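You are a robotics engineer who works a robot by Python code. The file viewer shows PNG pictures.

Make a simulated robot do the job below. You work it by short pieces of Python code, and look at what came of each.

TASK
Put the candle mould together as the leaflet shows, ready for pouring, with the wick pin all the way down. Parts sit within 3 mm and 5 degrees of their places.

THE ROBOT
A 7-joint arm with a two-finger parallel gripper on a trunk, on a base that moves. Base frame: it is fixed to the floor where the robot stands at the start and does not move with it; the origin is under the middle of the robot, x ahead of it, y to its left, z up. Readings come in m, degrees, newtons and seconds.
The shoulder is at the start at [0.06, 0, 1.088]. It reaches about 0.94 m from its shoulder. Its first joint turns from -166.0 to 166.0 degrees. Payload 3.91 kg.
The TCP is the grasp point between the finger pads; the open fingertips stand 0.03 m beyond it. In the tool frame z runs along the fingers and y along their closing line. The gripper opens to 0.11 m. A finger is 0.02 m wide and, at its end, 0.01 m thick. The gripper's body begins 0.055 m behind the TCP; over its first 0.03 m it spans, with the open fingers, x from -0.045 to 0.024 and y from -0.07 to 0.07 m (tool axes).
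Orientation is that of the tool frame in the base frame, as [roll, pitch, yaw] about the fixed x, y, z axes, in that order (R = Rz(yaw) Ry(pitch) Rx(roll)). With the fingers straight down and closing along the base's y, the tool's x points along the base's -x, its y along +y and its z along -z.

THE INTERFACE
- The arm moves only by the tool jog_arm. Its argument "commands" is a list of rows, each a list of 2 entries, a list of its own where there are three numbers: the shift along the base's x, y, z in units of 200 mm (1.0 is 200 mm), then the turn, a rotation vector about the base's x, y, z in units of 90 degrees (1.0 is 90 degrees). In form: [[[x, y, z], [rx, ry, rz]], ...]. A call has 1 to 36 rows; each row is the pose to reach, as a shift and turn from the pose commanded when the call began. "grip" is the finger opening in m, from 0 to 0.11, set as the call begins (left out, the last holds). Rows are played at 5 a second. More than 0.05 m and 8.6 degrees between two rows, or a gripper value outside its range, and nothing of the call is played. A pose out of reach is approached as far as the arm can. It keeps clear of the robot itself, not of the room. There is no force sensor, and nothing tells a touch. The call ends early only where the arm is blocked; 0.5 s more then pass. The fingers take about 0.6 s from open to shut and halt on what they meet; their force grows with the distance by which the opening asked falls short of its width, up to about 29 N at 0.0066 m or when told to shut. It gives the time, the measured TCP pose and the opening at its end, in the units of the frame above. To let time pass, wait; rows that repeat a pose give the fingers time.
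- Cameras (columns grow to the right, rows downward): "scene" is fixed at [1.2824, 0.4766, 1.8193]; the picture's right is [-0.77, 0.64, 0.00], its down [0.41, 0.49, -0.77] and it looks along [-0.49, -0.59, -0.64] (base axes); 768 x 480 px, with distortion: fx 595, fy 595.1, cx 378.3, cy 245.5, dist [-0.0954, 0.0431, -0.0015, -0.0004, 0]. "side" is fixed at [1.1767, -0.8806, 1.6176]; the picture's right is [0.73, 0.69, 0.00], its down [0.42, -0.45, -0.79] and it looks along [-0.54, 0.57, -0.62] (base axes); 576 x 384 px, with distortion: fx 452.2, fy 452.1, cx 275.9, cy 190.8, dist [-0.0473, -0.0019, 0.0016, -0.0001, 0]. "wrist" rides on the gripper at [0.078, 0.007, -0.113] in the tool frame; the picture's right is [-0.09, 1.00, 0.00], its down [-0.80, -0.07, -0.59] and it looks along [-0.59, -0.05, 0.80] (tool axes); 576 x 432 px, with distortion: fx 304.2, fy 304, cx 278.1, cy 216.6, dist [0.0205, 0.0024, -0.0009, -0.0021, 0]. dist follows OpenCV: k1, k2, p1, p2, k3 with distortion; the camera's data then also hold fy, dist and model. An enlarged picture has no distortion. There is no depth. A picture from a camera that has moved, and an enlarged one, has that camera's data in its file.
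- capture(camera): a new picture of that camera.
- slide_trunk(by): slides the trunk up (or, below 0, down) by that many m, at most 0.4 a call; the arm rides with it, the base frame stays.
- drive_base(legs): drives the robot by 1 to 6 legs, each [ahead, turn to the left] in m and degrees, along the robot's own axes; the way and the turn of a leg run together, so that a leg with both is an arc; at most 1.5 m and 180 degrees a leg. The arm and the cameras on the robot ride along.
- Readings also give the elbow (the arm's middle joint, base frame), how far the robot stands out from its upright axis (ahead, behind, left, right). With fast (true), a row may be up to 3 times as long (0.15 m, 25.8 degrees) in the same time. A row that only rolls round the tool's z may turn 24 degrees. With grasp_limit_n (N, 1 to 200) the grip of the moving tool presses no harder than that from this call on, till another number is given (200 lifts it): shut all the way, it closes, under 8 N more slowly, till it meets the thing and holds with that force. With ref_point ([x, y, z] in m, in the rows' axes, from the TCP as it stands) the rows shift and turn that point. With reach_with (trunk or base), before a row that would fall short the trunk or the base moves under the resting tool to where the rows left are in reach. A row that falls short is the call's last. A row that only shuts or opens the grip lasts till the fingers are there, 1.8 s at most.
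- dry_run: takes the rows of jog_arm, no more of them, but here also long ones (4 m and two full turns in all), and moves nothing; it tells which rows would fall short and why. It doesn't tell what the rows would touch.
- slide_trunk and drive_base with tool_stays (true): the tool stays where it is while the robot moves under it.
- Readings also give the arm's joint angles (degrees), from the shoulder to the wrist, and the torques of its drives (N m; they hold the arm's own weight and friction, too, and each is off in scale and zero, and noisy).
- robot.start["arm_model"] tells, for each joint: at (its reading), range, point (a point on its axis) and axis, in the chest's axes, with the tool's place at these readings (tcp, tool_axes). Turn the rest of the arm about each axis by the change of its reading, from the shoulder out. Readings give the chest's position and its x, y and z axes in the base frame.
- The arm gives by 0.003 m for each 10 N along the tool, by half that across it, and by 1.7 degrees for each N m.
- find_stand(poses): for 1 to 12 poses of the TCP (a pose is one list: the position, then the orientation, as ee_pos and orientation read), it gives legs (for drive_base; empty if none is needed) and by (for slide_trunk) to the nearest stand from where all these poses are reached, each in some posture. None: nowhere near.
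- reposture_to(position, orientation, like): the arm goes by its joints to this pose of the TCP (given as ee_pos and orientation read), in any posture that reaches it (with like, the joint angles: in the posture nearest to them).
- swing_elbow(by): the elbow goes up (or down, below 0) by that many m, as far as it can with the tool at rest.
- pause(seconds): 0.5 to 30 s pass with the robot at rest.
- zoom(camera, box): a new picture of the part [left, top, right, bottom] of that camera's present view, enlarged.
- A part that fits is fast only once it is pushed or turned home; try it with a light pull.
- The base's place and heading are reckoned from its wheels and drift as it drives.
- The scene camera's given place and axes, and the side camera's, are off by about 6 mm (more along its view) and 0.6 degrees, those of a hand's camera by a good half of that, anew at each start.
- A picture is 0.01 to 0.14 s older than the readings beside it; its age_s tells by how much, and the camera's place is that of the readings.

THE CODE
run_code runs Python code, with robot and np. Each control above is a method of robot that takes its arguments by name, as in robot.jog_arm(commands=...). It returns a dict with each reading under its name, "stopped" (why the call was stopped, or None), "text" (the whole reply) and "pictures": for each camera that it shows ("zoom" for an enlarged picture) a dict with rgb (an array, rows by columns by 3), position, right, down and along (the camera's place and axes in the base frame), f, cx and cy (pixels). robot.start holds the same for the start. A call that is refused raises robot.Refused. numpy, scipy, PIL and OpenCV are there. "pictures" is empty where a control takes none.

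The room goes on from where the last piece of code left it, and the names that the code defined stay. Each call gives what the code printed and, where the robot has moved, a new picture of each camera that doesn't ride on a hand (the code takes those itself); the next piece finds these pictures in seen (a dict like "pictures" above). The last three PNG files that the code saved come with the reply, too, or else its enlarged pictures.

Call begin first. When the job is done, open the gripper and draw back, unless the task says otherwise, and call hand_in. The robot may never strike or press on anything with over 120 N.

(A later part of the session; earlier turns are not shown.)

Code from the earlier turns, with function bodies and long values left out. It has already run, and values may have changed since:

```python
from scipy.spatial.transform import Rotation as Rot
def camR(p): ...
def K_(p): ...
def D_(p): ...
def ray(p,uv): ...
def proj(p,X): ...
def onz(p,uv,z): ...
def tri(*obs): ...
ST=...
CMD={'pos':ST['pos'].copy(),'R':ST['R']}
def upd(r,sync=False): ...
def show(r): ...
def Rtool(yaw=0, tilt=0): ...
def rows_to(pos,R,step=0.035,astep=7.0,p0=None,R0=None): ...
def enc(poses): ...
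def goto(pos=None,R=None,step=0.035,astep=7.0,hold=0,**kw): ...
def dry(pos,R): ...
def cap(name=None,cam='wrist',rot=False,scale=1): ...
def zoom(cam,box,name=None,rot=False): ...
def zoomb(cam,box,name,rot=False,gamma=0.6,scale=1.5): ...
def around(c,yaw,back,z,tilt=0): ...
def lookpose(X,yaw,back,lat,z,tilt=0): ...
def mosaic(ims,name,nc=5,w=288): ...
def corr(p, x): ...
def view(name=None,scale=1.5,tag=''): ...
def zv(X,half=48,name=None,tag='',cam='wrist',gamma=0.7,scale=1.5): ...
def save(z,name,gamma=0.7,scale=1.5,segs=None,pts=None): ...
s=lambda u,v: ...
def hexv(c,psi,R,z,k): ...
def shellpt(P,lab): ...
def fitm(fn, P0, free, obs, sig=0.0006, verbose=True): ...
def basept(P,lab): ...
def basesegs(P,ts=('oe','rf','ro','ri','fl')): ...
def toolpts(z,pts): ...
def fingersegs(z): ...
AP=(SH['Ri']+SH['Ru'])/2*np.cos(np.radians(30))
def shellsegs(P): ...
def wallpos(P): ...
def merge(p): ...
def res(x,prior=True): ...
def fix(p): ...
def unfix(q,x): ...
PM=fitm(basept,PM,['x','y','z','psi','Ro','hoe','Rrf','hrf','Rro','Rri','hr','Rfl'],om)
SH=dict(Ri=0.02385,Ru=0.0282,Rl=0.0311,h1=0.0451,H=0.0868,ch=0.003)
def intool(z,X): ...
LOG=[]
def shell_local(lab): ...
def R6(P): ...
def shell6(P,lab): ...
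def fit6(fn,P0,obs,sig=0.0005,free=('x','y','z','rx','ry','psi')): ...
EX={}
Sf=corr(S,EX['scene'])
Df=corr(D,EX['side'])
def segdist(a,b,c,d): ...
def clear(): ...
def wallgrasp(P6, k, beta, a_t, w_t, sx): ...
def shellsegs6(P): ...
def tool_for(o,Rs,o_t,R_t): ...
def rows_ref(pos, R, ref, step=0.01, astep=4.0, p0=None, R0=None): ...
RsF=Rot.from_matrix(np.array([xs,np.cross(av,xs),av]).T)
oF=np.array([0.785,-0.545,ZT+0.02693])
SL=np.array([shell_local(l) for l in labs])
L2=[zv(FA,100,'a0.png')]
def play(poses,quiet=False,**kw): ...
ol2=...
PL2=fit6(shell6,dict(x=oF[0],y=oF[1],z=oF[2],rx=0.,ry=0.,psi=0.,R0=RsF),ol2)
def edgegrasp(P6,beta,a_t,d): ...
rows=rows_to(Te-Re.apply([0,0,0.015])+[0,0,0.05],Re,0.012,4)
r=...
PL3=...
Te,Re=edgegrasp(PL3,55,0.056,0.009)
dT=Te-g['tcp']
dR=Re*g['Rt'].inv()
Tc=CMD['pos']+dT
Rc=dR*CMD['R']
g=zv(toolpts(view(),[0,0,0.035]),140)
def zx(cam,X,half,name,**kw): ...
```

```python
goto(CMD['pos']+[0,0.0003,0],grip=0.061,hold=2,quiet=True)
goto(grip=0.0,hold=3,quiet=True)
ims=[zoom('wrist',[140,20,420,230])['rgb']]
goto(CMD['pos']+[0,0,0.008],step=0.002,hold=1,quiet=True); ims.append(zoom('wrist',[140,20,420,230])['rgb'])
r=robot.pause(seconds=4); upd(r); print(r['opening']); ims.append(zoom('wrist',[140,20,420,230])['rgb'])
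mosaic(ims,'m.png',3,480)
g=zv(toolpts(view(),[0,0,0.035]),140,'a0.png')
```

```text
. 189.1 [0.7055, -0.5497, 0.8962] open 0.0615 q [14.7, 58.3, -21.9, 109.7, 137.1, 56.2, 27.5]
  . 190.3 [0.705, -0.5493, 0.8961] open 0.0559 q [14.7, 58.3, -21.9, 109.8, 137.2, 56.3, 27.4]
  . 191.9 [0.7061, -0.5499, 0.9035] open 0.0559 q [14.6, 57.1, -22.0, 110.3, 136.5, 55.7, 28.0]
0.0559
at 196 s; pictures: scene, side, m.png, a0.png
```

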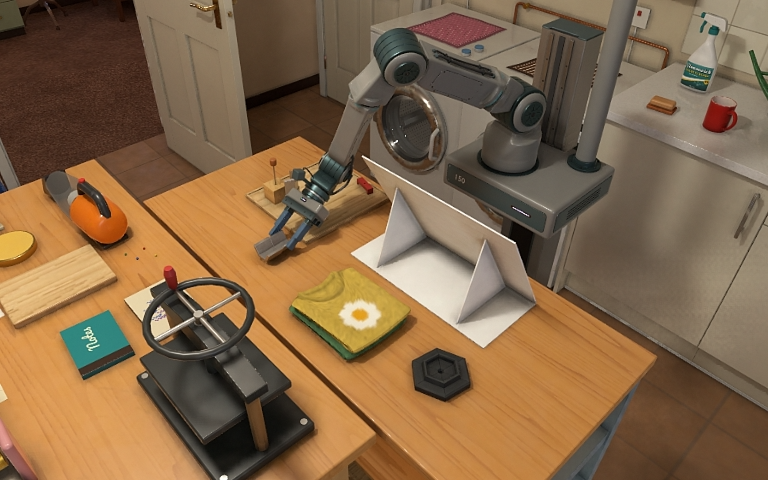

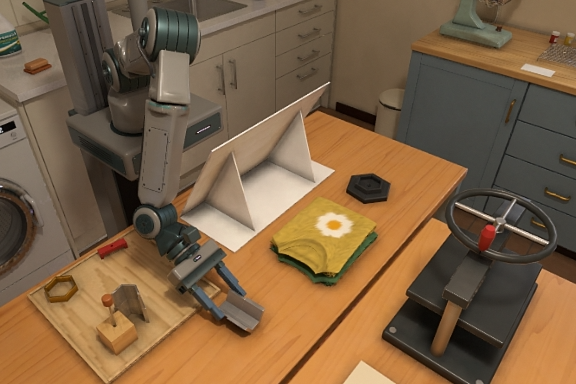

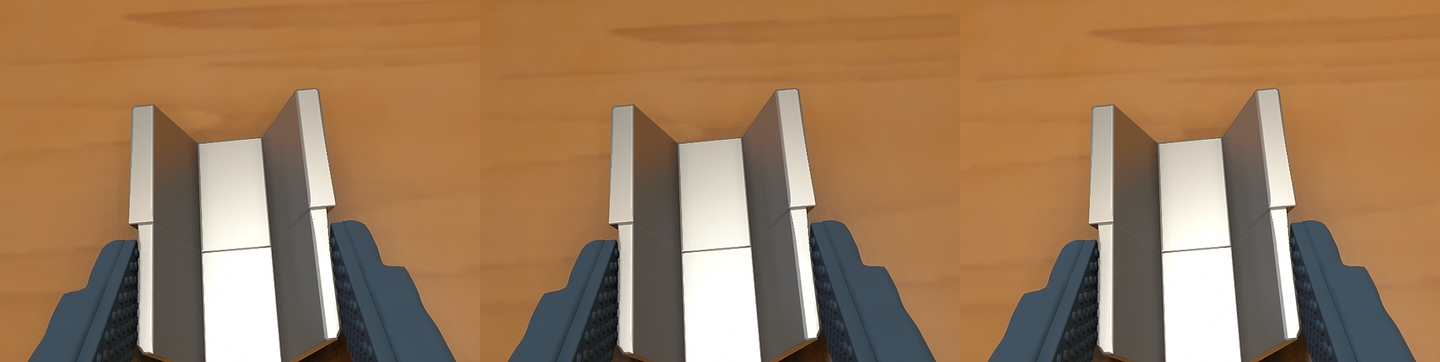

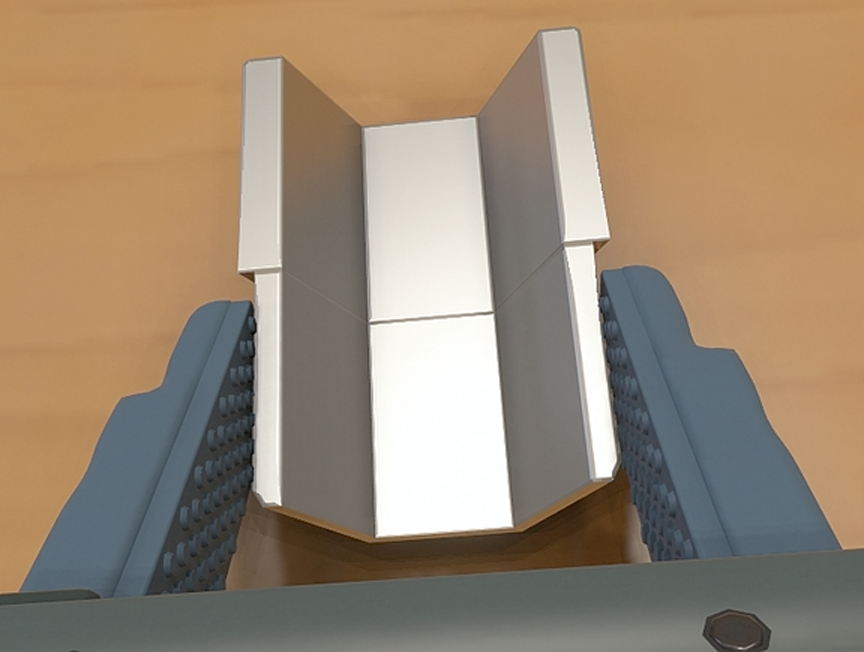

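```python
PH=fit6(shell6,{**PL3,'z':PL3['z']+0.008},[(g,dict(ob0=(243,59),ib0=(283,56),ib1=(362,126),ib2=(477,116),ib3=(540,30),ob3=(580,27),os0=(238,273),os3=(610,238),it0=(281,506),it1=(375,538),it2=(514,528),it3=(592,481),oc0=(252,490),oc3=(622,463)))],sig=1e-6)
o_t=intool(g,[PH['x'],PH['y'],PH['z']]); R_t=g['Rt'].inv()*PH['R0']; print(o_t,R_t.as_matrix())
ZTR=0.8697
TU,RU=tool_for([0.555,-0.585,ZTR+0.022],Rot.from_euler('z',185,degrees=True),o_t,R_t); print(TU,RU.as_matrix())
mid=o_t+R_t.apply([0.012,0,0.043])
rows=rows_to(CMD['pos']+[0,0,0.045],CMD['R'],0.01); rows2=rows_ref(TU,RU,mid,step=0.01,astep=3.5,p0=rows[-1][0]); print(len(rows),len(rows2))
print(robot.dry_run(commands=enc(rows+rows2))['text'])
print([float(round((q+Rq.apply(o_t+R_t.apply(SL)))[:,2].min(),3)) for q,Rq in rows2[::2]])
play(rows,quiet=True)
for i in range(0,len(rows2),6):
    r=play(rows2[i:i+6],quiet=True); clear()
    if r['opening']<0.05: break
g=zv(toolpts(view(),[0,0,0.035]),140)
PH=dict(zip('xyz',toolpts(g,o_t)),rx=0.,ry=0.,psi=0.,R0=g['Rt']*R_t)
save(g,'a0.png',segs=shellsegs6(PH)); print(PH['R0'].as_matrix(),[shell6(PH,'ob%d'%k)[2].round(4) for k in range(4)])
zx('scene',shell6(PH,'os1'),48,'a1.png',scale=1,segs=shellsegs6(PH));zx('side',shell6(PH,'os1'),48,'a2.png',scale=1.3,segs=shellsegs6(PH));
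```

```text
mean [-0.   0.1] rms 0.72 max 1.6
pos [ 0.7857 -0.5413  0.8968] axes(cols)
 [[ 0.0099  0.1045 -0.9945]
 [-0.0007 -0.9945 -0.1045]
 [-1.      0.0018 -0.0097]]
[ 0.0386 -0.0004  0.071 ] [[-0.8271  0.0018 -0.5621]
 [-0.0022  1.      0.0064]
 [ 0.5621  0.0065 -0.8271]]
[ 0.5629 -0.5842  0.9722] [[ 0.8241  0.0893 -0.5594]
 [ 0.0703 -0.996  -0.0554]
 [-0.5621  0.0064 -0.8271]]
5 26
every row is in reach
[0.913, 0.908, 0.904, 0.9, 0.897, 0.894, 0.891, 0.89, 0.889, 0.888, 0.888, 0.889, 0.891]
  . 197.3 [0.7052, -0.5502, 0.9504] open 0.0559 q [14.2, 50.7, -22.6, 112.6, 132.6, 52.7, 30.9]
  . 199.1 [0.6674, -0.5587, 0.962] open 0.0559 q [13.1, 42.9, -23.9, 111.3, 100.1, 32.8, 58.5]
  leaflet clearance: forearm 0.130 hand 0.141 cam 0.175
  . 200.7 [0.6359, -0.5666, 0.9706] open 0.0559 q [2.2, 45.0, -38.0, 105.0, 60.0, 39.2, 99.7]
  leaflet clearance: forearm 0.135 hand 0.147 cam 0.188
  . 202.3 [0.6027, -0.5754, 0.9758] open 0.0559 q [-4.7, 52.7, -49.1, 96.5, 40.8, 56.5, 118.1]
  leaflet clearance: forearm 0.130 hand 0.157 cam 0.202
  . 203.9 [0.5733, -0.584, 0.9748] open 0.0559 q [-5.4, 61.4, -53.0, 87.6, 28.7, 73.1, 125.6]
  leaflet clearance: forearm 0.108 hand 0.167 cam 0.218
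  . 204.8 [0.5619, -0.5852, 0.9713] open 0.0559 q [-5.4, 64.5, -53.7, 85.1, 25.1, 77.9, 127.0]
  leaflet clearance: forearm 0.096 hand 0.164 cam 0.220
[[-0.996   0.0899  0.0008]
 [-0.0899 -0.9959  0.0045]
 [ 0.0012  0.0044  1.    ]] [np.float64(0.891), np.float64(0.8911), np.float64(0.8912), np.float64(0.8912)]
at 205 s; pictures: scene, side, a0.png, a1.png, a2.png
```

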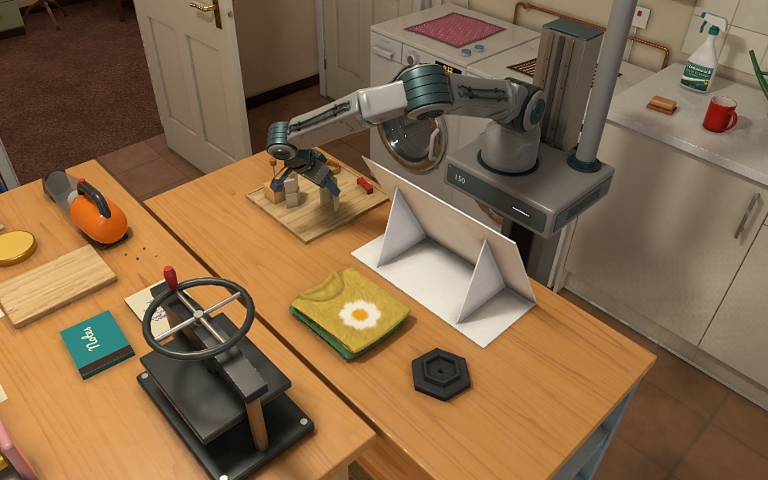

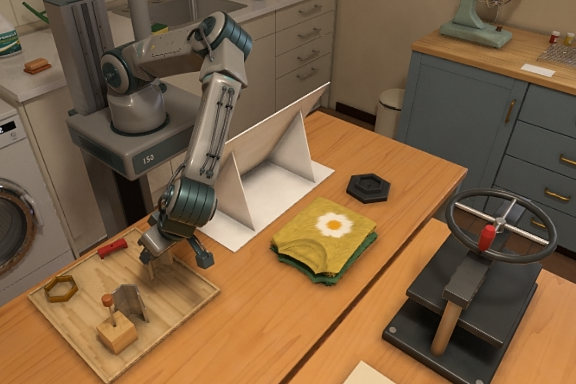

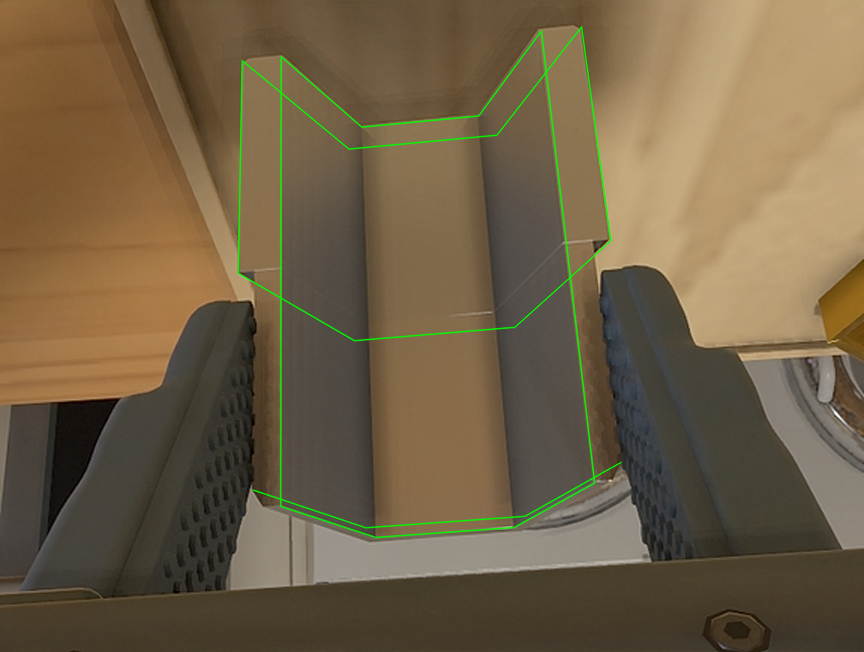

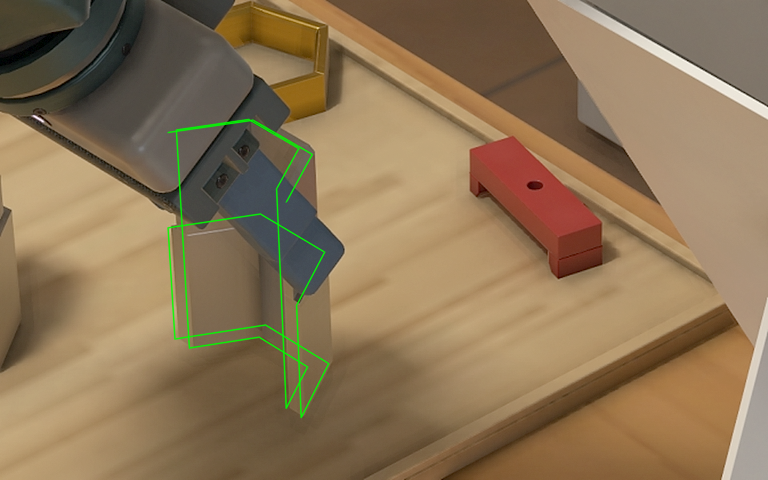

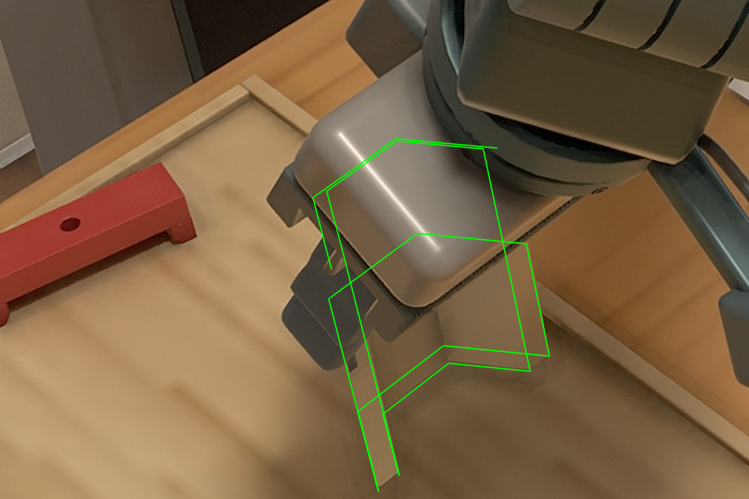

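```python
goto(CMD['pos']+[0,0,-0.016],step=0.004,quiet=True); clear()
goto(CMD['pos']+[0,0,-0.0052],step=0.002,hold=1); clear()
g=zv(toolpts(view(),[0,0,0.035]),140); PH=dict(zip('xyz',toolpts(g,o_t)),rx=0.,ry=0.,psi=0.,R0=g['Rt']*R_t); print([PH[k] for k in 'xyz'])
goto(grip=0.062,hold=2,quiet=True)
goto(grip=0.08,hold=1,quiet=True)
g=zv(toolpts(view(),[0,0,0.035]),140);save(g,'a0.png',segs=shellsegs6(PH))
goto(CMD['pos']+[0.015,0,0.06],step=0.01,quiet=True); clear()
goto([0.55,-0.585,1.06],Rtool(-130,0),step=0.02,astep=6,quiet=True); clear()
goto([0.5326,-0.587,1.005],Rtool(-85,0),step=0.02,astep=6,hold=2,grip=0.02); clear()
g=zv([0.54,-0.587,0.925],110,'a1.png')
```

```text
. 206.2 [0.5615, -0.5851, 0.9568] open 0.0559 q [-5.0, 65.9, -52.8, 84.8, 26.0, 76.8, 127.3]
  leaflet clearance: forearm 0.085 hand 0.166 cam 0.223
t 207.1 pos [0.5618, -0.5846, 0.9512] ori [179.3, 34.3, 4.8] open 0.0559 stop None 
  q [-4.9, 66.4, -52.5, 84.8, 26.2, 76.4, 127.4] tau [-0.34, -21.48, -6.75, -3.41, -0.55, 0.6, 0.11] elbow [0.494, -0.3175, 1.282] chest [0.0763, -0.339, 1.1532]
  leaflet clearance: forearm 0.080 hand 0.166 cam 0.225
[np.float64(0.554567813883746), np.float64(-0.5861286861478551), np.float64(0.8706408951898299)]
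  . 208.1 [0.5619, -0.5846, 0.9511] open 0.0619 q [-4.8, 66.4, -52.5, 84.7, 26.2, 76.4, 127.4]
  . 208.9 [0.5619, -0.5846, 0.951] open 0.08 q [-4.8, 66.4, -52.5, 84.7, 26.2, 76.4, 127.4]
  . 210.8 [0.5775, -0.585, 1.0098] open 0.08 q [-5.2, 62.2, -54.9, 81.3, 23.3, 83.1, 127.7]
  leaflet clearance: forearm 0.122 hand 0.165 cam 0.220
  . 213.3 [0.5493, -0.5856, 1.0596] open 0.08 q [1.2, 32.5, -42.4, 107.2, 27.6, 51.1, 75.3]
  leaflet clearance: forearm 0.210 hand 0.156 cam 0.121
t 215.3 pos [0.5319, -0.5886, 1.0041] ori [-179.9, 0.2, 95.0] open 0.02 stop None 
  q [12.8, 33.2, -28.0, 112.0, 23.0, 40.3, 32.8] tau [-1.0, -16.16, -2.34, -5.25, 0.07, -0.02, 0.09] elbow [0.3674, -0.3945, 1.4529] chest [0.0763, -0.339, 1.1532]
  leaflet clearance: forearm 0.183 hand 0.157 cam 0.085
at 215 s; pictures: scene, side, a0.png, a1.png
```

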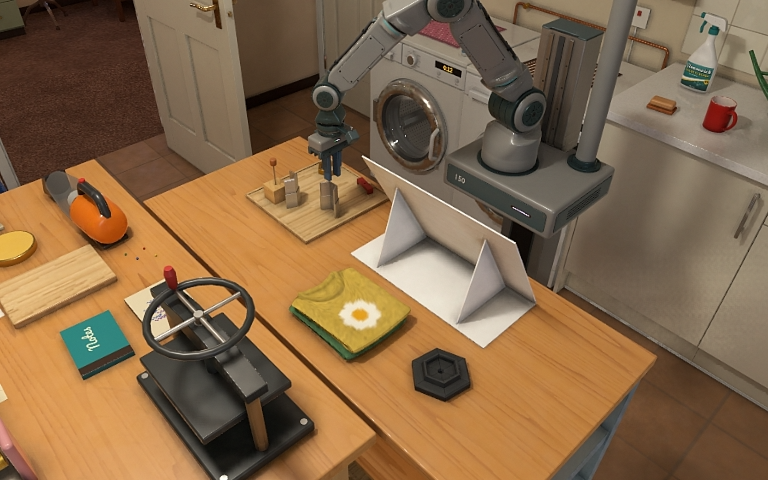

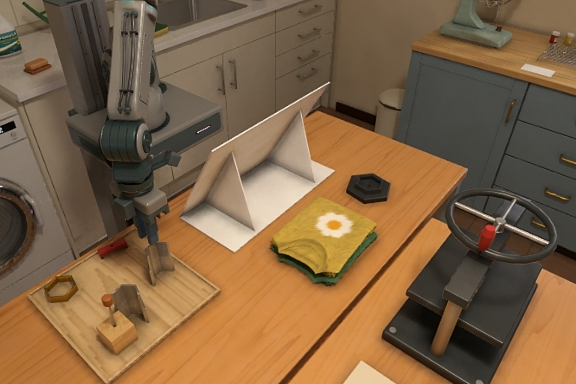

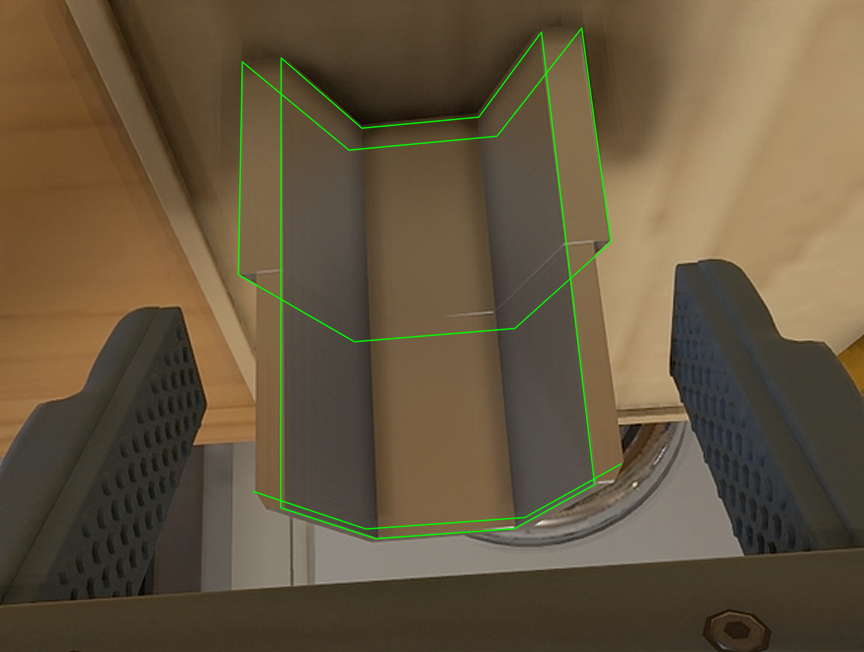

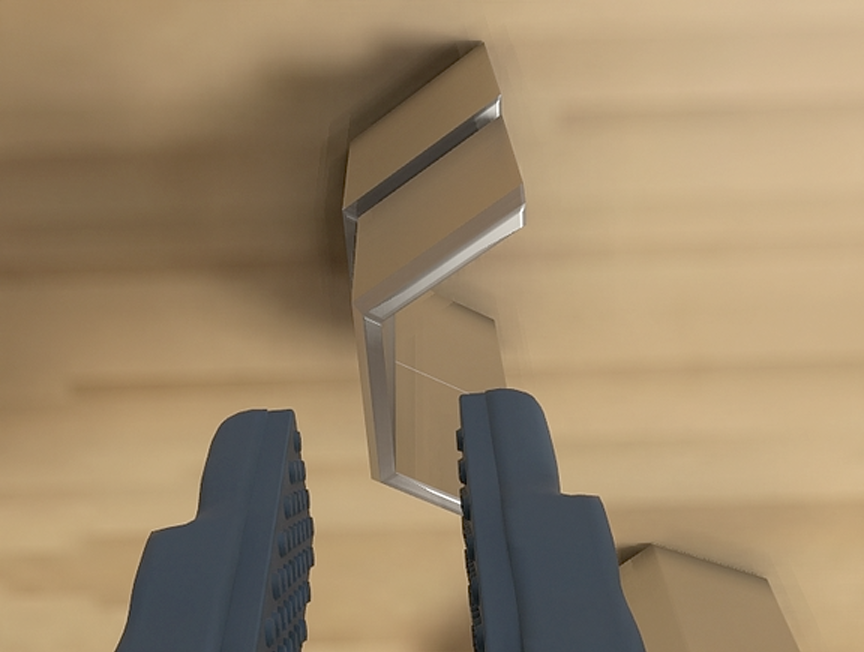

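```python
PA2=fitm(shellpt,{**SH,'x':0.5546,'y':-0.586,'z':ZTR,'psi':185.},['x','y','z','psi'],[(g,dict(ob0=(484,41),ob1=(349,143),os0=(501,93),os1=(342,208),oc0=(524,182),oc1=(353,303),it0=(524,225),it1=(383,323),it2=(395,472),oc2=(372,478),ib3=(495,320)))],sig=1e-6)
def yawof(R): 
    x=R.apply([1,0,0]); return np.degrees(np.arctan2(-x[1],-x[0]))
d=np.r_[wallpos(PA2),PA2['z']+PA2['H']-0.003]-g['tcp']; print(d,yawof(g['Rt']),PA2['psi']-270)
Tc=CMD['pos']+d; Rc=Rtool(PA2['psi']-270,0)
goto(Tc+[0,0,0.035],Rc,step=0.008,quiet=True)
goto(Tc,step=0.008,hold=2); clear()
g=zv([0.54,-0.587,0.925],120); save(g,'a0.png',segs=shellsegs(PA2)+fingersegs(g)); print(intool(g,np.r_[wallpos(PA2),PA2['z']+PA2['H']]))
```

```text
{'Ri': 0.0238, 'Ru': 0.0282, 'Rl': 0.0311, 'h1': 0.0451, 'H': 0.0868, 'ch': 0.003, 'x': 0.5535, 'y': -0.5846, 'z': 0.8695, 'psi': 185.2023}
rms px 0.78 max 1.7 shifts mm [[0.0, -0.0, -0.0]]
[-0.0012  0.0011 -0.0512] -85.00794696306542 -84.7977119721302
  . 216.3 [0.5309, -0.587, 0.9887] open 0.02 q [13.5, 34.7, -27.0, 112.6, 24.2, 38.2, 31.9]
t 217.8 pos [0.5298, -0.5865, 0.9534] ori [-179.9, 0.3, 95.0] open 0.02 stop None 
  q [15.7, 38.4, -24.2, 113.2, 26.8, 33.8, 29.7] tau [-0.39, -17.42, -1.82, -4.28, 0.05, 0.03, 0.01] elbow [0.3899, -0.4115, 1.4312] chest [0.0762, -0.3391, 1.1532]
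  leaflet clearance: forearm 0.160 hand 0.155 cam 0.078
[-0.0003  0.0014 -0.003 ]
at 218 s; pictures: scene, side, a0.png
```

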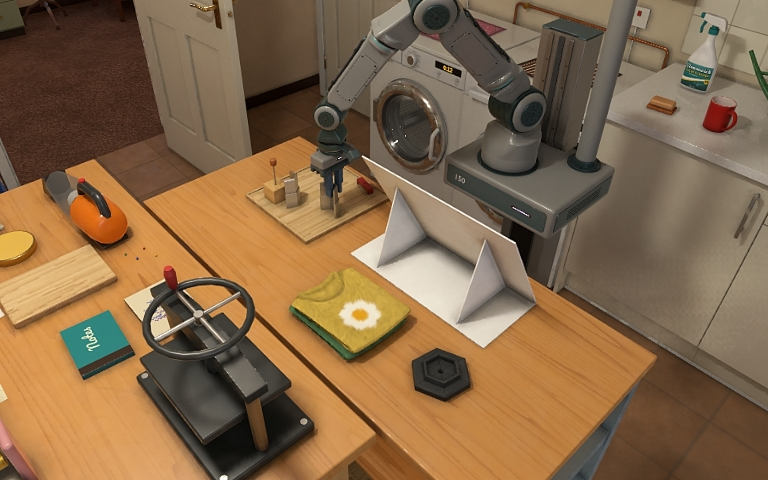

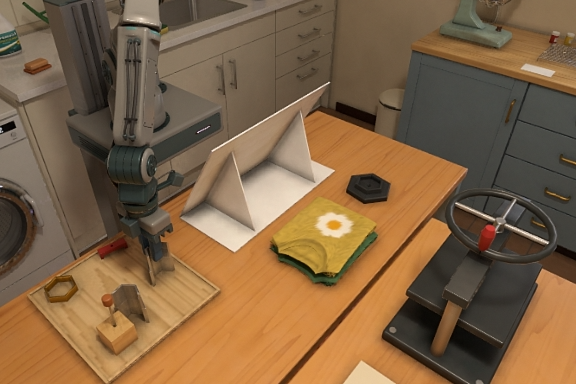

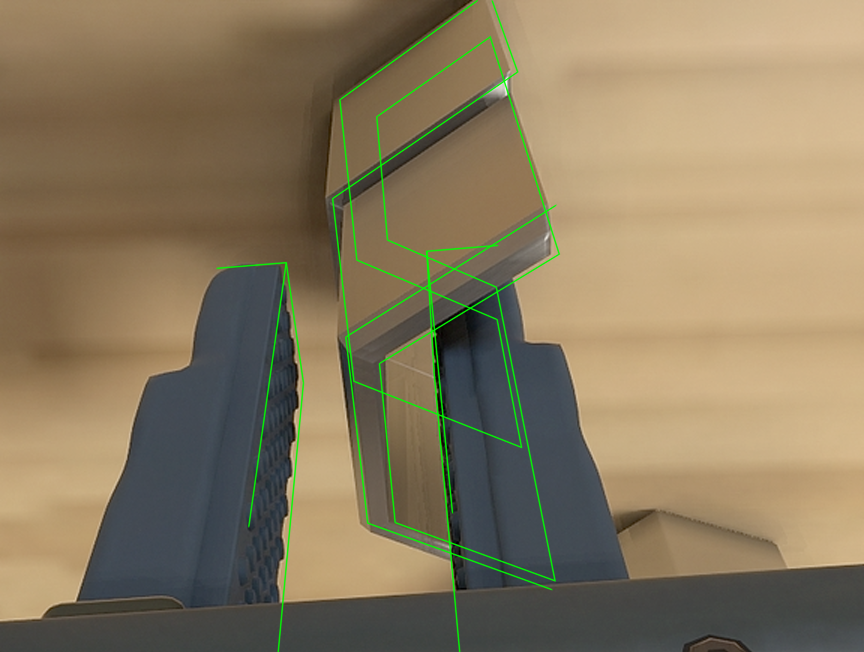

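```python
goto(grip=0.010,hold=1,quiet=True)
goto(grip=0.0,hold=3,quiet=True)
goto(CMD['pos']+[0,0,0.008],step=0.003,hold=1,quiet=True)
HBOX=[185,30,425,210]
h0=zoom('wrist',HBOX)['rgb']
def carry(pts,minopen,step=0.012,astep=4,n=8):
    for P,R in pts:
        rows=rows_to(P,CMD['R'] if R is None else R,step,astep)
        for i in range(0,len(rows),n):
            r=play(rows[i:i+n],quiet=True)
            if r['opening']<minopen: raise RuntimeError('lost the part')
        clear()
print('shirts',tri((Sf,(358,313)),(Df,(333,224))))
carry([([0.535,-0.587,1.02],None),([0.69,-0.56,1.02],None)],0.002)
h1=zoom('wrist',HBOX)['rgb']
mosaic([h0,h1],'m.png',2,576)
```

```text
. 218.6 [0.5299, -0.5864, 0.9534] open 0.01 q [15.8, 38.4, -24.1, 113.1, 26.7, 33.8, 29.3]
  . 219.8 [0.5301, -0.5864, 0.9534] open 0.0036 q [15.8, 38.4, -24.1, 113.2, 26.7, 33.7, 29.3]
  . 220.7 [0.5302, -0.5873, 0.9613] open 0.0036 q [15.3, 37.5, -24.7, 113.1, 26.1, 34.7, 29.8]
shirts (array([ 0.7412, -0.2294,  0.9006]), [0.0014265057879925987, 0.0014265057879925228])
  . 222.2 [0.5325, -0.588, 1.0192] open 0.0036 q [12.0, 31.6, -28.8, 111.4, 21.6, 42.3, 33.6]
  leaflet clearance: forearm 0.190 hand 0.157 cam 0.088
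  . 224.2 [0.6221, -0.5723, 1.0207] open 0.0036 q [8.9, 39.7, -27.4, 96.1, 22.4, 49.6, 41.5]
  . 225.8 [0.6894, -0.5607, 1.0183] open 0.0036 q [8.0, 46.9, -26.6, 82.2, 22.7, 56.3, 47.1]
  leaflet clearance: forearm 0.174 hand 0.185 cam 0.139
at 226 s; pictures: scene, side, m.png
```

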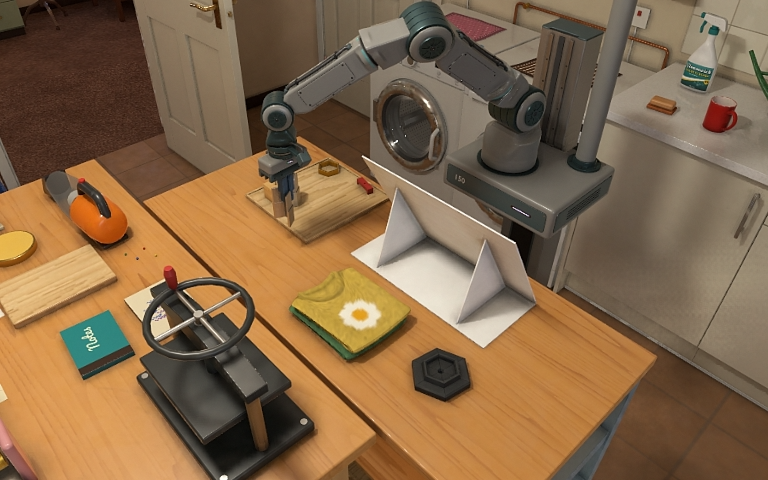

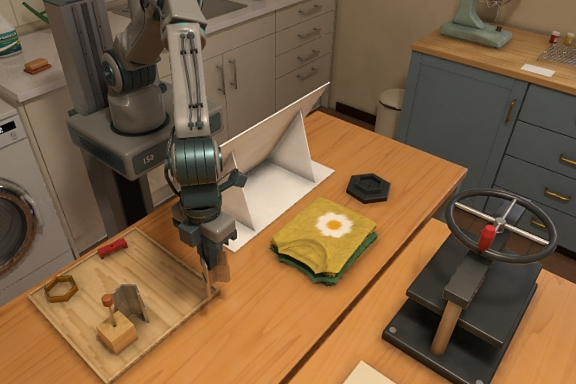

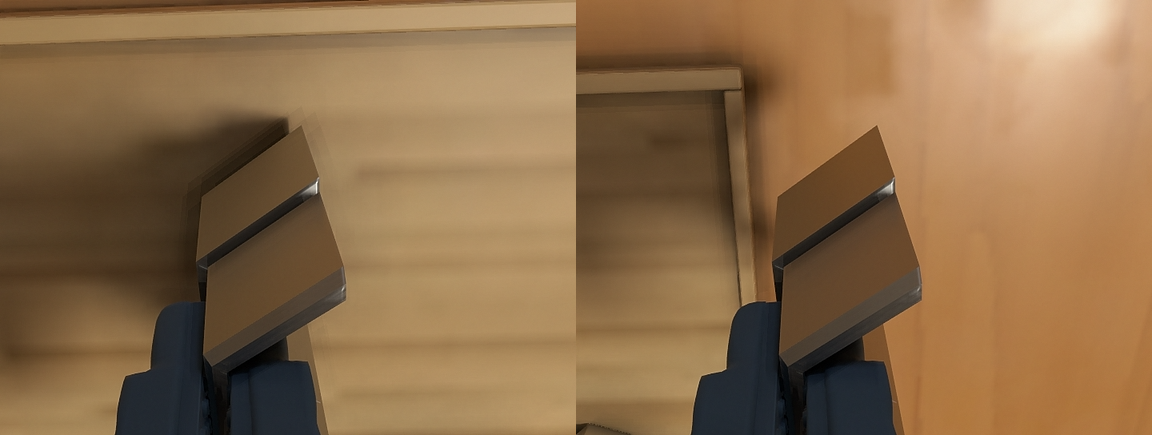

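```python
carry([([0.70,-0.42,1.02],None),([0.70,-0.28,1.02],None),([0.70,-0.14,1.02],None)],0.002)
Rp=Rtool(PM['psi']-90,0); cA=np.array([0,AP,0.0838]); Tp=np.array([PM['x'],PM['y'],PM['z']])-Rp.apply(cA); print(Tp)
carry([([Tp[0],Tp[1],1.02],Rp),(Tp+[0,0,0.024],Rp)],0.002)
goto(hold=1)
g=zv([PM['x'],PM['y'],PM['z']+0.025],125,'a0.png',gamma=0.5); print(g['tcp'])
```

```text
. 227.9 [0.6952, -0.4669, 1.0206] open 0.0036 q [-1.8, 43.8, -26.6, 88.0, 22.3, 53.5, 55.4]
  . 229.2 [0.6981, -0.4202, 1.0194] open 0.0036 q [-6.8, 43.1, -26.5, 89.4, 22.1, 52.9, 60.1]
  leaflet clearance: forearm 0.158 hand 0.136 cam 0.140
  . 231.2 [0.698, -0.3276, 1.0183] open 0.0036 q [-17.1, 42.5, -27.4, 90.9, 22.8, 52.3, 68.8]
  . 232.3 [0.6994, -0.2798, 1.0197] open 0.0036 q [-21.5, 42.9, -27.2, 90.1, 22.6, 52.7, 73.7]
  leaflet clearance: forearm 0.161 hand 0.145 cam 0.149
  . 234.4 [0.698, -0.1869, 1.0178] open 0.0036 q [-29.7, 44.9, -26.7, 86.0, 22.5, 54.6, 83.6]
  . 235.7 [0.6983, -0.1418, 1.0193] open 0.0036 q [-33.2, 46.8, -26.4, 82.2, 22.5, 56.5, 88.5]
  leaflet clearance: forearm 0.160 hand 0.151 cam 0.155
[ 0.701  -0.0386  0.9605]
  . 237.8 [0.6988, -0.0997, 1.0195] open 0.0036 q [-31.7, 47.4, -18.9, 78.2, 16.4, 57.2, 66.0]
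  . 239.7 [0.699, -0.0588, 1.019] open 0.0036 q [-30.3, 49.1, -11.6, 73.2, 10.1, 58.6, 42.7]
  . 240.9 [0.7005, -0.0389, 1.0186] open 0.0036 q [-29.7, 50.4, -7.9, 70.1, 6.8, 60.0, 30.7]
  leaflet clearance: forearm 0.159 hand 0.158 cam 0.083
  . 241.9 [0.7006, -0.0391, 0.9831] open 0.0036 q [-29.6, 53.1, -7.6, 71.2, 7.1, 56.2, 30.6]
  leaflet clearance: forearm 0.135 hand 0.158 cam 0.087
t 242.4 pos [0.7006, -0.0391, 0.9834] ori [-179.9, 0.1, 173.0] open 0.0036 stop None 
  q [-29.6, 53.0, -7.6, 71.2, 7.1, 56.2, 30.6] tau [-0.74, -24.7, -0.48, -7.26, 0.02, 0.05, 0.08] elbow [0.4164, -0.1662, 1.3547] chest [0.0763, -0.3389, 1.1531]
[ 0.7001 -0.0392  0.9831]
at 242 s; pictures: scene, side, a0.png
```

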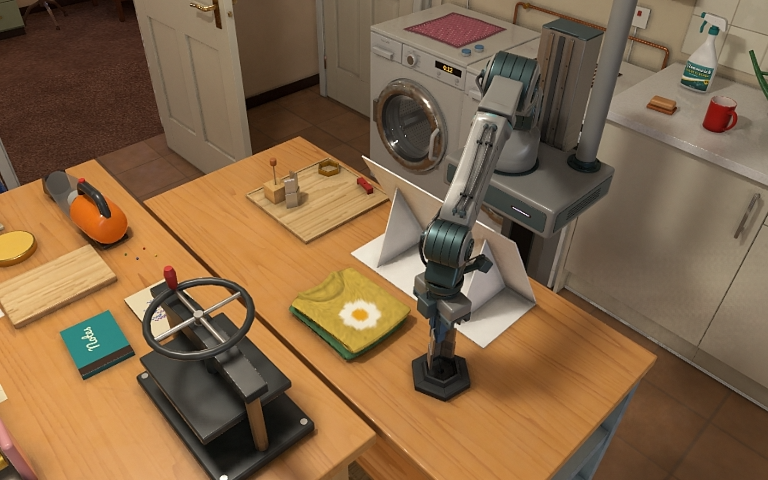

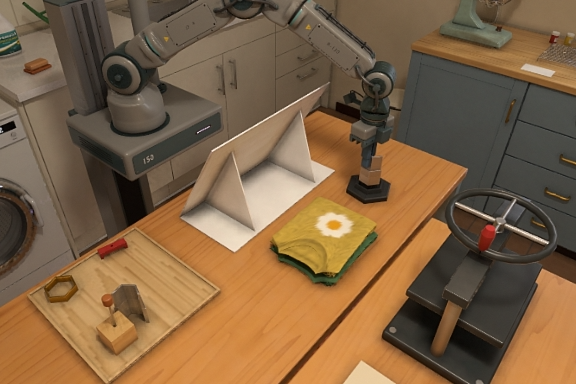

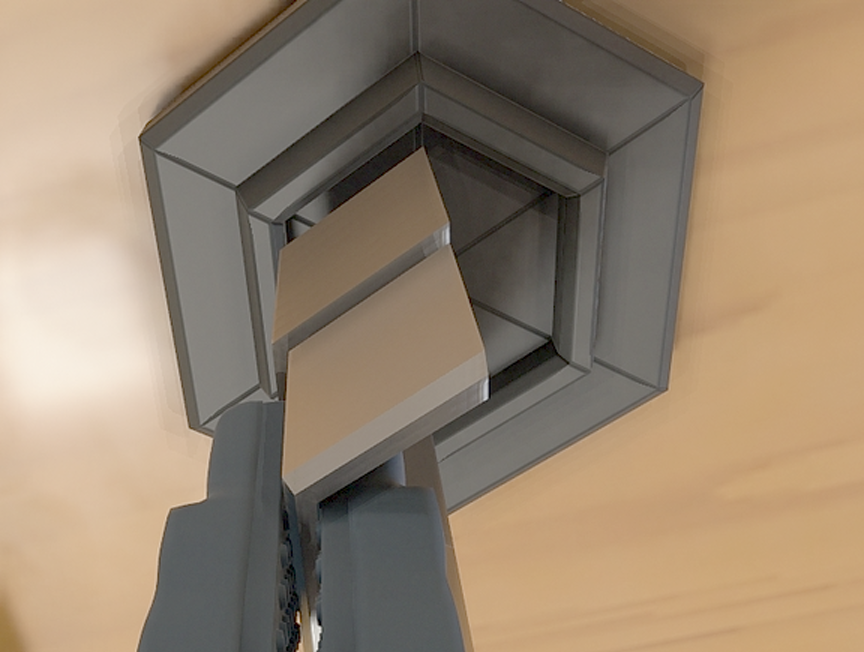

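```python
dS=dict(ob0=(424,146),ob1=(280,250),os0=(450,222),os1=(271,345),oc0=(485,350),oc1=(283,479),it0=(490,400),it1=(319,503))
dB=dict(oe2=(704,81),oe1=(668,390),oe4=(139,136),oe5=(190,428),rf3=(417,51),rf2=(608,152),rf4=(235,187),rf1=(594,359),ro3=(420,85),ro2=(603,179),ro4=(247,210),ro1=(588,372),ri3=(421,113),ri2=(579,195),ri4=(273,223),ri1=(571,364),fl1=(552,340))
o=toolpts(g,cA); print('nominal',o)
Ps=fitm(shellpt,{**SH,'x':o[0],'y':o[1],'z':o[2],'psi':PM['psi']-180},['x','y','z','psi'],[(g,dS)],sig=1e-6)
Ps2=fitm(shellpt,{**SH,'x':o[0],'y':o[1],'z':o[2],'psi':PM['psi']-180},['x','y','psi'],[(g,dS)],sig=1e-6)
Pb=fitm(basept,PM,['x','y','z','psi'],[(g,dB)],sig=1e-6)
Pb2=fitm(basept,PM,['x','y','psi'],[(g,dB)],sig=1e-6)
P6=fit6(shell6,dict(x=o[0],y=o[1],z=o[2],rx=0.,ry=0.,psi=0.,R0=Rot.from_euler('z',PM['psi']-180,degrees=True)),[(g,dS)],sig=1e-6)
zx('scene',[PM['x'],PM['y'],0.91],48,'a1.png',scale=1,gamma=0.5,segs=shellsegs(Ps)+basesegs(PM,('ri','oe')));zx('side',[PM['x'],PM['y'],0.91],48,'a2.png',scale=1.5,gamma=0.5,segs=shellsegs(Ps)+basesegs(PM,('ri','oe')));
```

```text
nominal [ 0.7029 -0.017   0.8992]
{'Ri': 0.0238, 'Ru': 0.0282, 'Rl': 0.0311, 'h1': 0.0451, 'H': 0.0868, 'ch': 0.003, 'x': 0.7026, 'y': -0.0167, 'z': 0.9009, 'psi': -96.6187}
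rms px 0.78 max 2.5 shifts mm [[0.0, 0.0, -0.0]]
{'Ri': 0.0238, 'Ru': 0.0282, 'Rl': 0.0311, 'h1': 0.0451, 'H': 0.0868, 'ch': 0.003, 'x': 0.7033, 'y': -0.0166, 'z': 0.8992, 'psi': -96.5882}
rms px 1.05 max 2.0 shifts mm [[-0.0, -0.0, 0.0]]
{'x': 0.7029, 'y': -0.0162, 'z': 0.8772, 'psi': 83.0436, 'Ro': 0.0636, 'hoe': -0.0035, 'Rrf': 0.0426, 'hrf': -0.0007, 'Rro': 0.0391, 'Rri': 0.0341, 'hr': 0.0104, 'Rfl': 0.0316}
rms px 0.67 max 1.7 shifts mm [[0.0, -0.0, 0.0]]
{'x': 0.7031, 'y': -0.0162, 'z': 0.8767, 'psi': 83.0393, 'Ro': 0.0636, 'hoe': -0.0035, 'Rrf': 0.0426, 'hrf': -0.0007, 'Rro': 0.0391, 'Rri': 0.0341, 'hr': 0.0104, 'Rfl': 0.0316}
rms px 0.7 max 1.5 shifts mm [[0.0, -0.0, 0.0]]
  mean [-0.1 -0. ] rms 0.7 max 1.8
pos [ 0.7026 -0.0169  0.9005] axes(cols)
 [[-0.1167  0.9932  0.0021]
 [-0.9932 -0.1167  0.0032]
 [ 0.0034 -0.0017  1.    ]]
at 242 s; pictures: a1.png, a2.png
```

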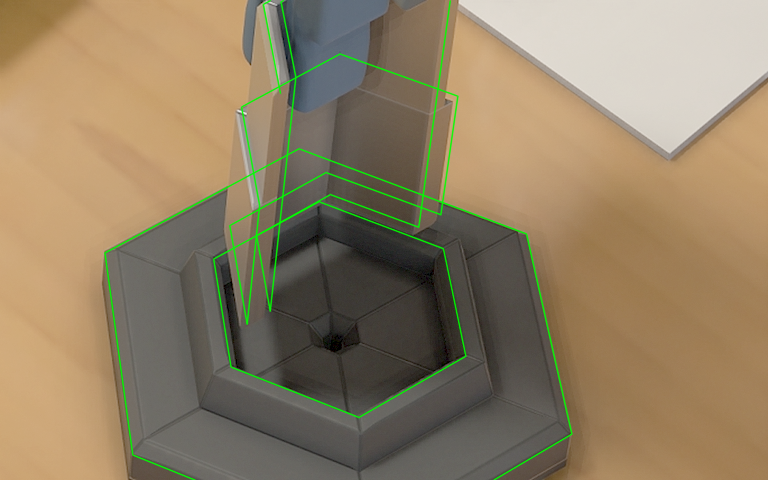

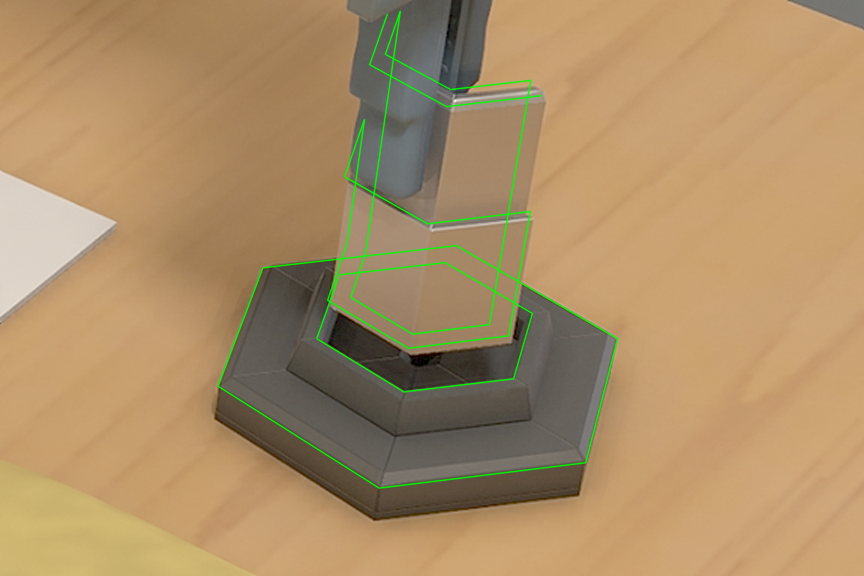

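```python
cA=intool(g,[Ps2['x'],Ps2['y'],0.8995]); dpsiA=Ps2['psi']-yawof(g['Rt']); print(cA,dpsiA)
goto(CMD['pos']+[-0.0001,0.0012,-0.006],Rot.from_euler('z',-0.4,degrees=True)*CMD['R'],step=0.003,quiet=True)
goto(CMD['pos']+[0,0,-0.0145],step=0.002,hold=1)
g=zv([PM['x'],PM['y'],PM['z']+0.02],125,'a0.png',gamma=0.5); print(g['tcp'],toolpts(g,cA))
```

```text
[-0.0003  0.0229  0.0835] -89.60422125271181
  . 243.3 [0.7013, -0.0379, 0.9772] open 0.0036 q [-29.6, 53.6, -7.7, 71.1, 7.2, 55.7, 31.1]
t 245.3 pos [0.6999, -0.0384, 0.9639] ori [-179.8, 0.0, 172.6] open 0.0036 stop None 
  q [-29.6, 54.7, -7.5, 71.5, 7.3, 54.2, 31.1] tau [-0.66, -24.47, -0.83, -7.13, 0.01, 0.0, 0.04] elbow [0.4213, -0.1668, 1.3389] chest [0.0763, -0.3389, 1.153]
[ 0.699  -0.0382  0.9637] [ 0.7023 -0.0158  0.8801]
at 245 s; pictures: scene, side, a0.png
```

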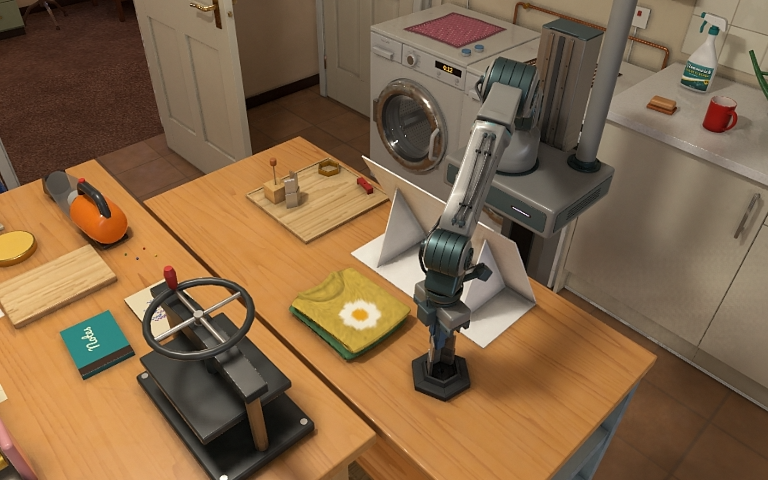

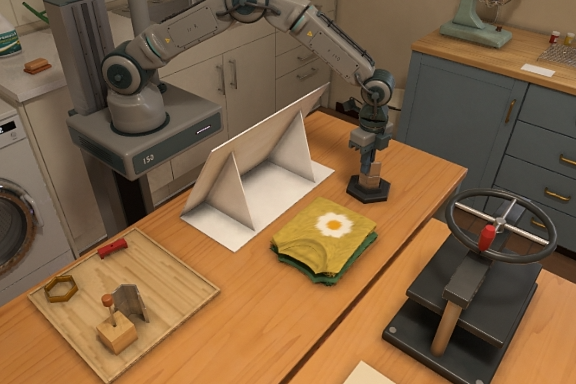

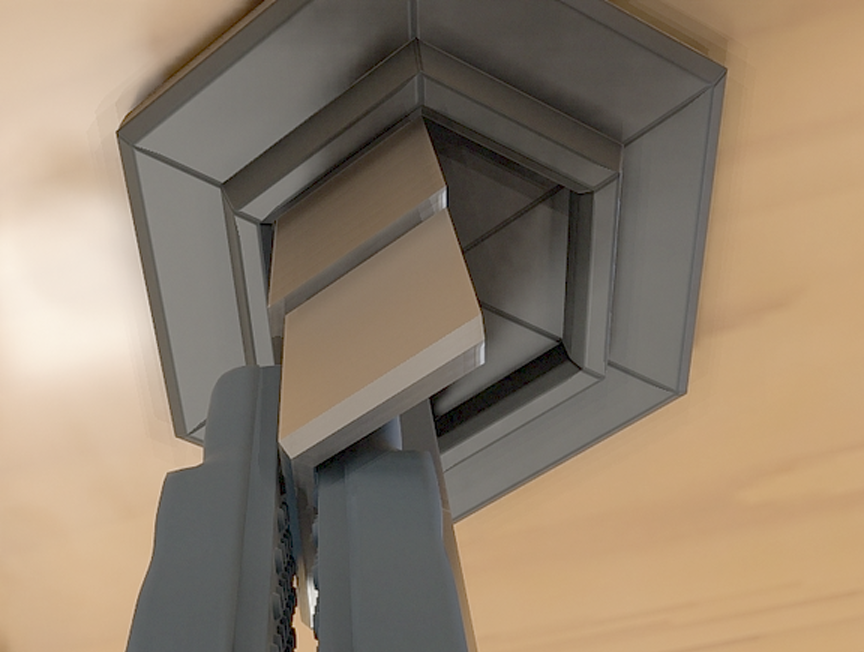

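```python
dS=dict(os0=(446,187),os1=(267,308),oc0=(482,314),oc1=(279,443),it0=(485,364),it1=(315,467))
dB=dict(oe2=(727,68),oe1=(687,394),oe4=(117,131),oe5=(176,436),rf3=(417,38),rf2=(624,144),rf4=(220,184),rf1=(608,362),ro3=(420,73),ro2=(618,174),ro4=(233,210),ro1=(602,377),ri3=(421,104),ri2=(592,192),ri4=(262,223),ri1=(582,369),fl1=(562,341))
o=toolpts(g,cA)
Ps2=fitm(shellpt,{**SH,'x':o[0],'y':o[1],'z':o[2],'psi':PM['psi']-180},['x','y','psi'],[(g,dS)],sig=1e-6)
Pb=fitm(basept,PM,['x','y','z','psi'],[(g,dB)],sig=1e-6)
print('shell-base',o-[Pb['x'],Pb['y'],Pb['z']])
```

```text
{'Ri': 0.0238, 'Ru': 0.0282, 'Rl': 0.0311, 'h1': 0.0451, 'H': 0.0868, 'ch': 0.003, 'x': 0.7023, 'y': -0.0157, 'z': 0.8801, 'psi': -97.1989}
rms px 0.98 max 2.2 shifts mm [[0.0, -0.0, 0.0]]
{'x': 0.7024, 'y': -0.0161, 'z': 0.8771, 'psi': 82.9622, 'Ro': 0.0636, 'hoe': -0.0035, 'Rrf': 0.0426, 'hrf': -0.0007, 'Rro': 0.0391, 'Rri': 0.0341, 'hr': 0.0104, 'Rfl': 0.0316}
rms px 0.64 max 1.3 shifts mm [[-0.0, 0.0, -0.0]]
shell-base [-0.0001  0.0003  0.003 ]
at 245 s; pictures: none, as the robot has not moved
```

```python
goto(CMD['pos']+[0,-0.0005,-0.0030],step=0.001,hold=1)
goto(grip=0.008,hold=2,quiet=True)
goto(grip=0.016,hold=1,quiet=True)
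goto(CMD['pos']+[0,0,0.05],step=0.008,hold=1,quiet=True)
goto([PM['x']-0.01,PM['y'],1.05],grip=0.06,step=0.012,hold=2,quiet=True)
g=zv([PM['x'],PM['y'],PM['z']+0.035],95); PA3={**SH,'x':PM['x'],'y':PM['y'],'z':PM['z'],'psi':PM['psi']-180}
save(g,'a0.png',0.5)
zx('scene',[PM['x'],PM['y'],0.91],48,'a1.png',scale=1,gamma=0.5,segs=shellsegs(PA3)+basesegs(PM,('ri','oe')));zx('side',[PM['x'],PM['y'],0.91],48,'a2.png',scale=1.5,gamma=0.5,segs=shellsegs(PA3)+basesegs(PM,('ri','oe')));
```

```text
t 246.5 pos [0.7002, -0.0387, 0.9623] ori [-179.9, 0.0, 172.6] open 0.0036 stop None 
  q [-29.6, 54.8, -7.5, 71.6, 7.3, 54.0, 31.0] tau [-0.84, -23.43, -0.85, -6.78, 0.01, 0.08, 0.12] elbow [0.4194, -0.1666, 1.342] chest [0.0763, -0.3389, 1.1531]
  . 247.5 [0.699, -0.0389, 0.9612] open 0.0069 q [-29.6, 55.0, -7.5, 71.5, 7.3, 53.9, 31.0]
  . 248.3 [0.6996, -0.0369, 0.9621] open 0.016 q [-29.6, 54.9, -7.5, 71.5, 7.3, 54.0, 31.1]
  . 250.0 [0.7002, -0.0384, 1.0117] open 0.016 q [-29.8, 50.9, -7.8, 70.5, 6.8, 58.9, 31.4]
  . 251.3 [0.6924, -0.0167, 1.0487] open 0.0601 q [-31.7, 48.9, -8.0, 67.7, 6.4, 63.8, 33.7]
at 251 s; pictures: scene, side, a0.png, a1.png, a2.png
```

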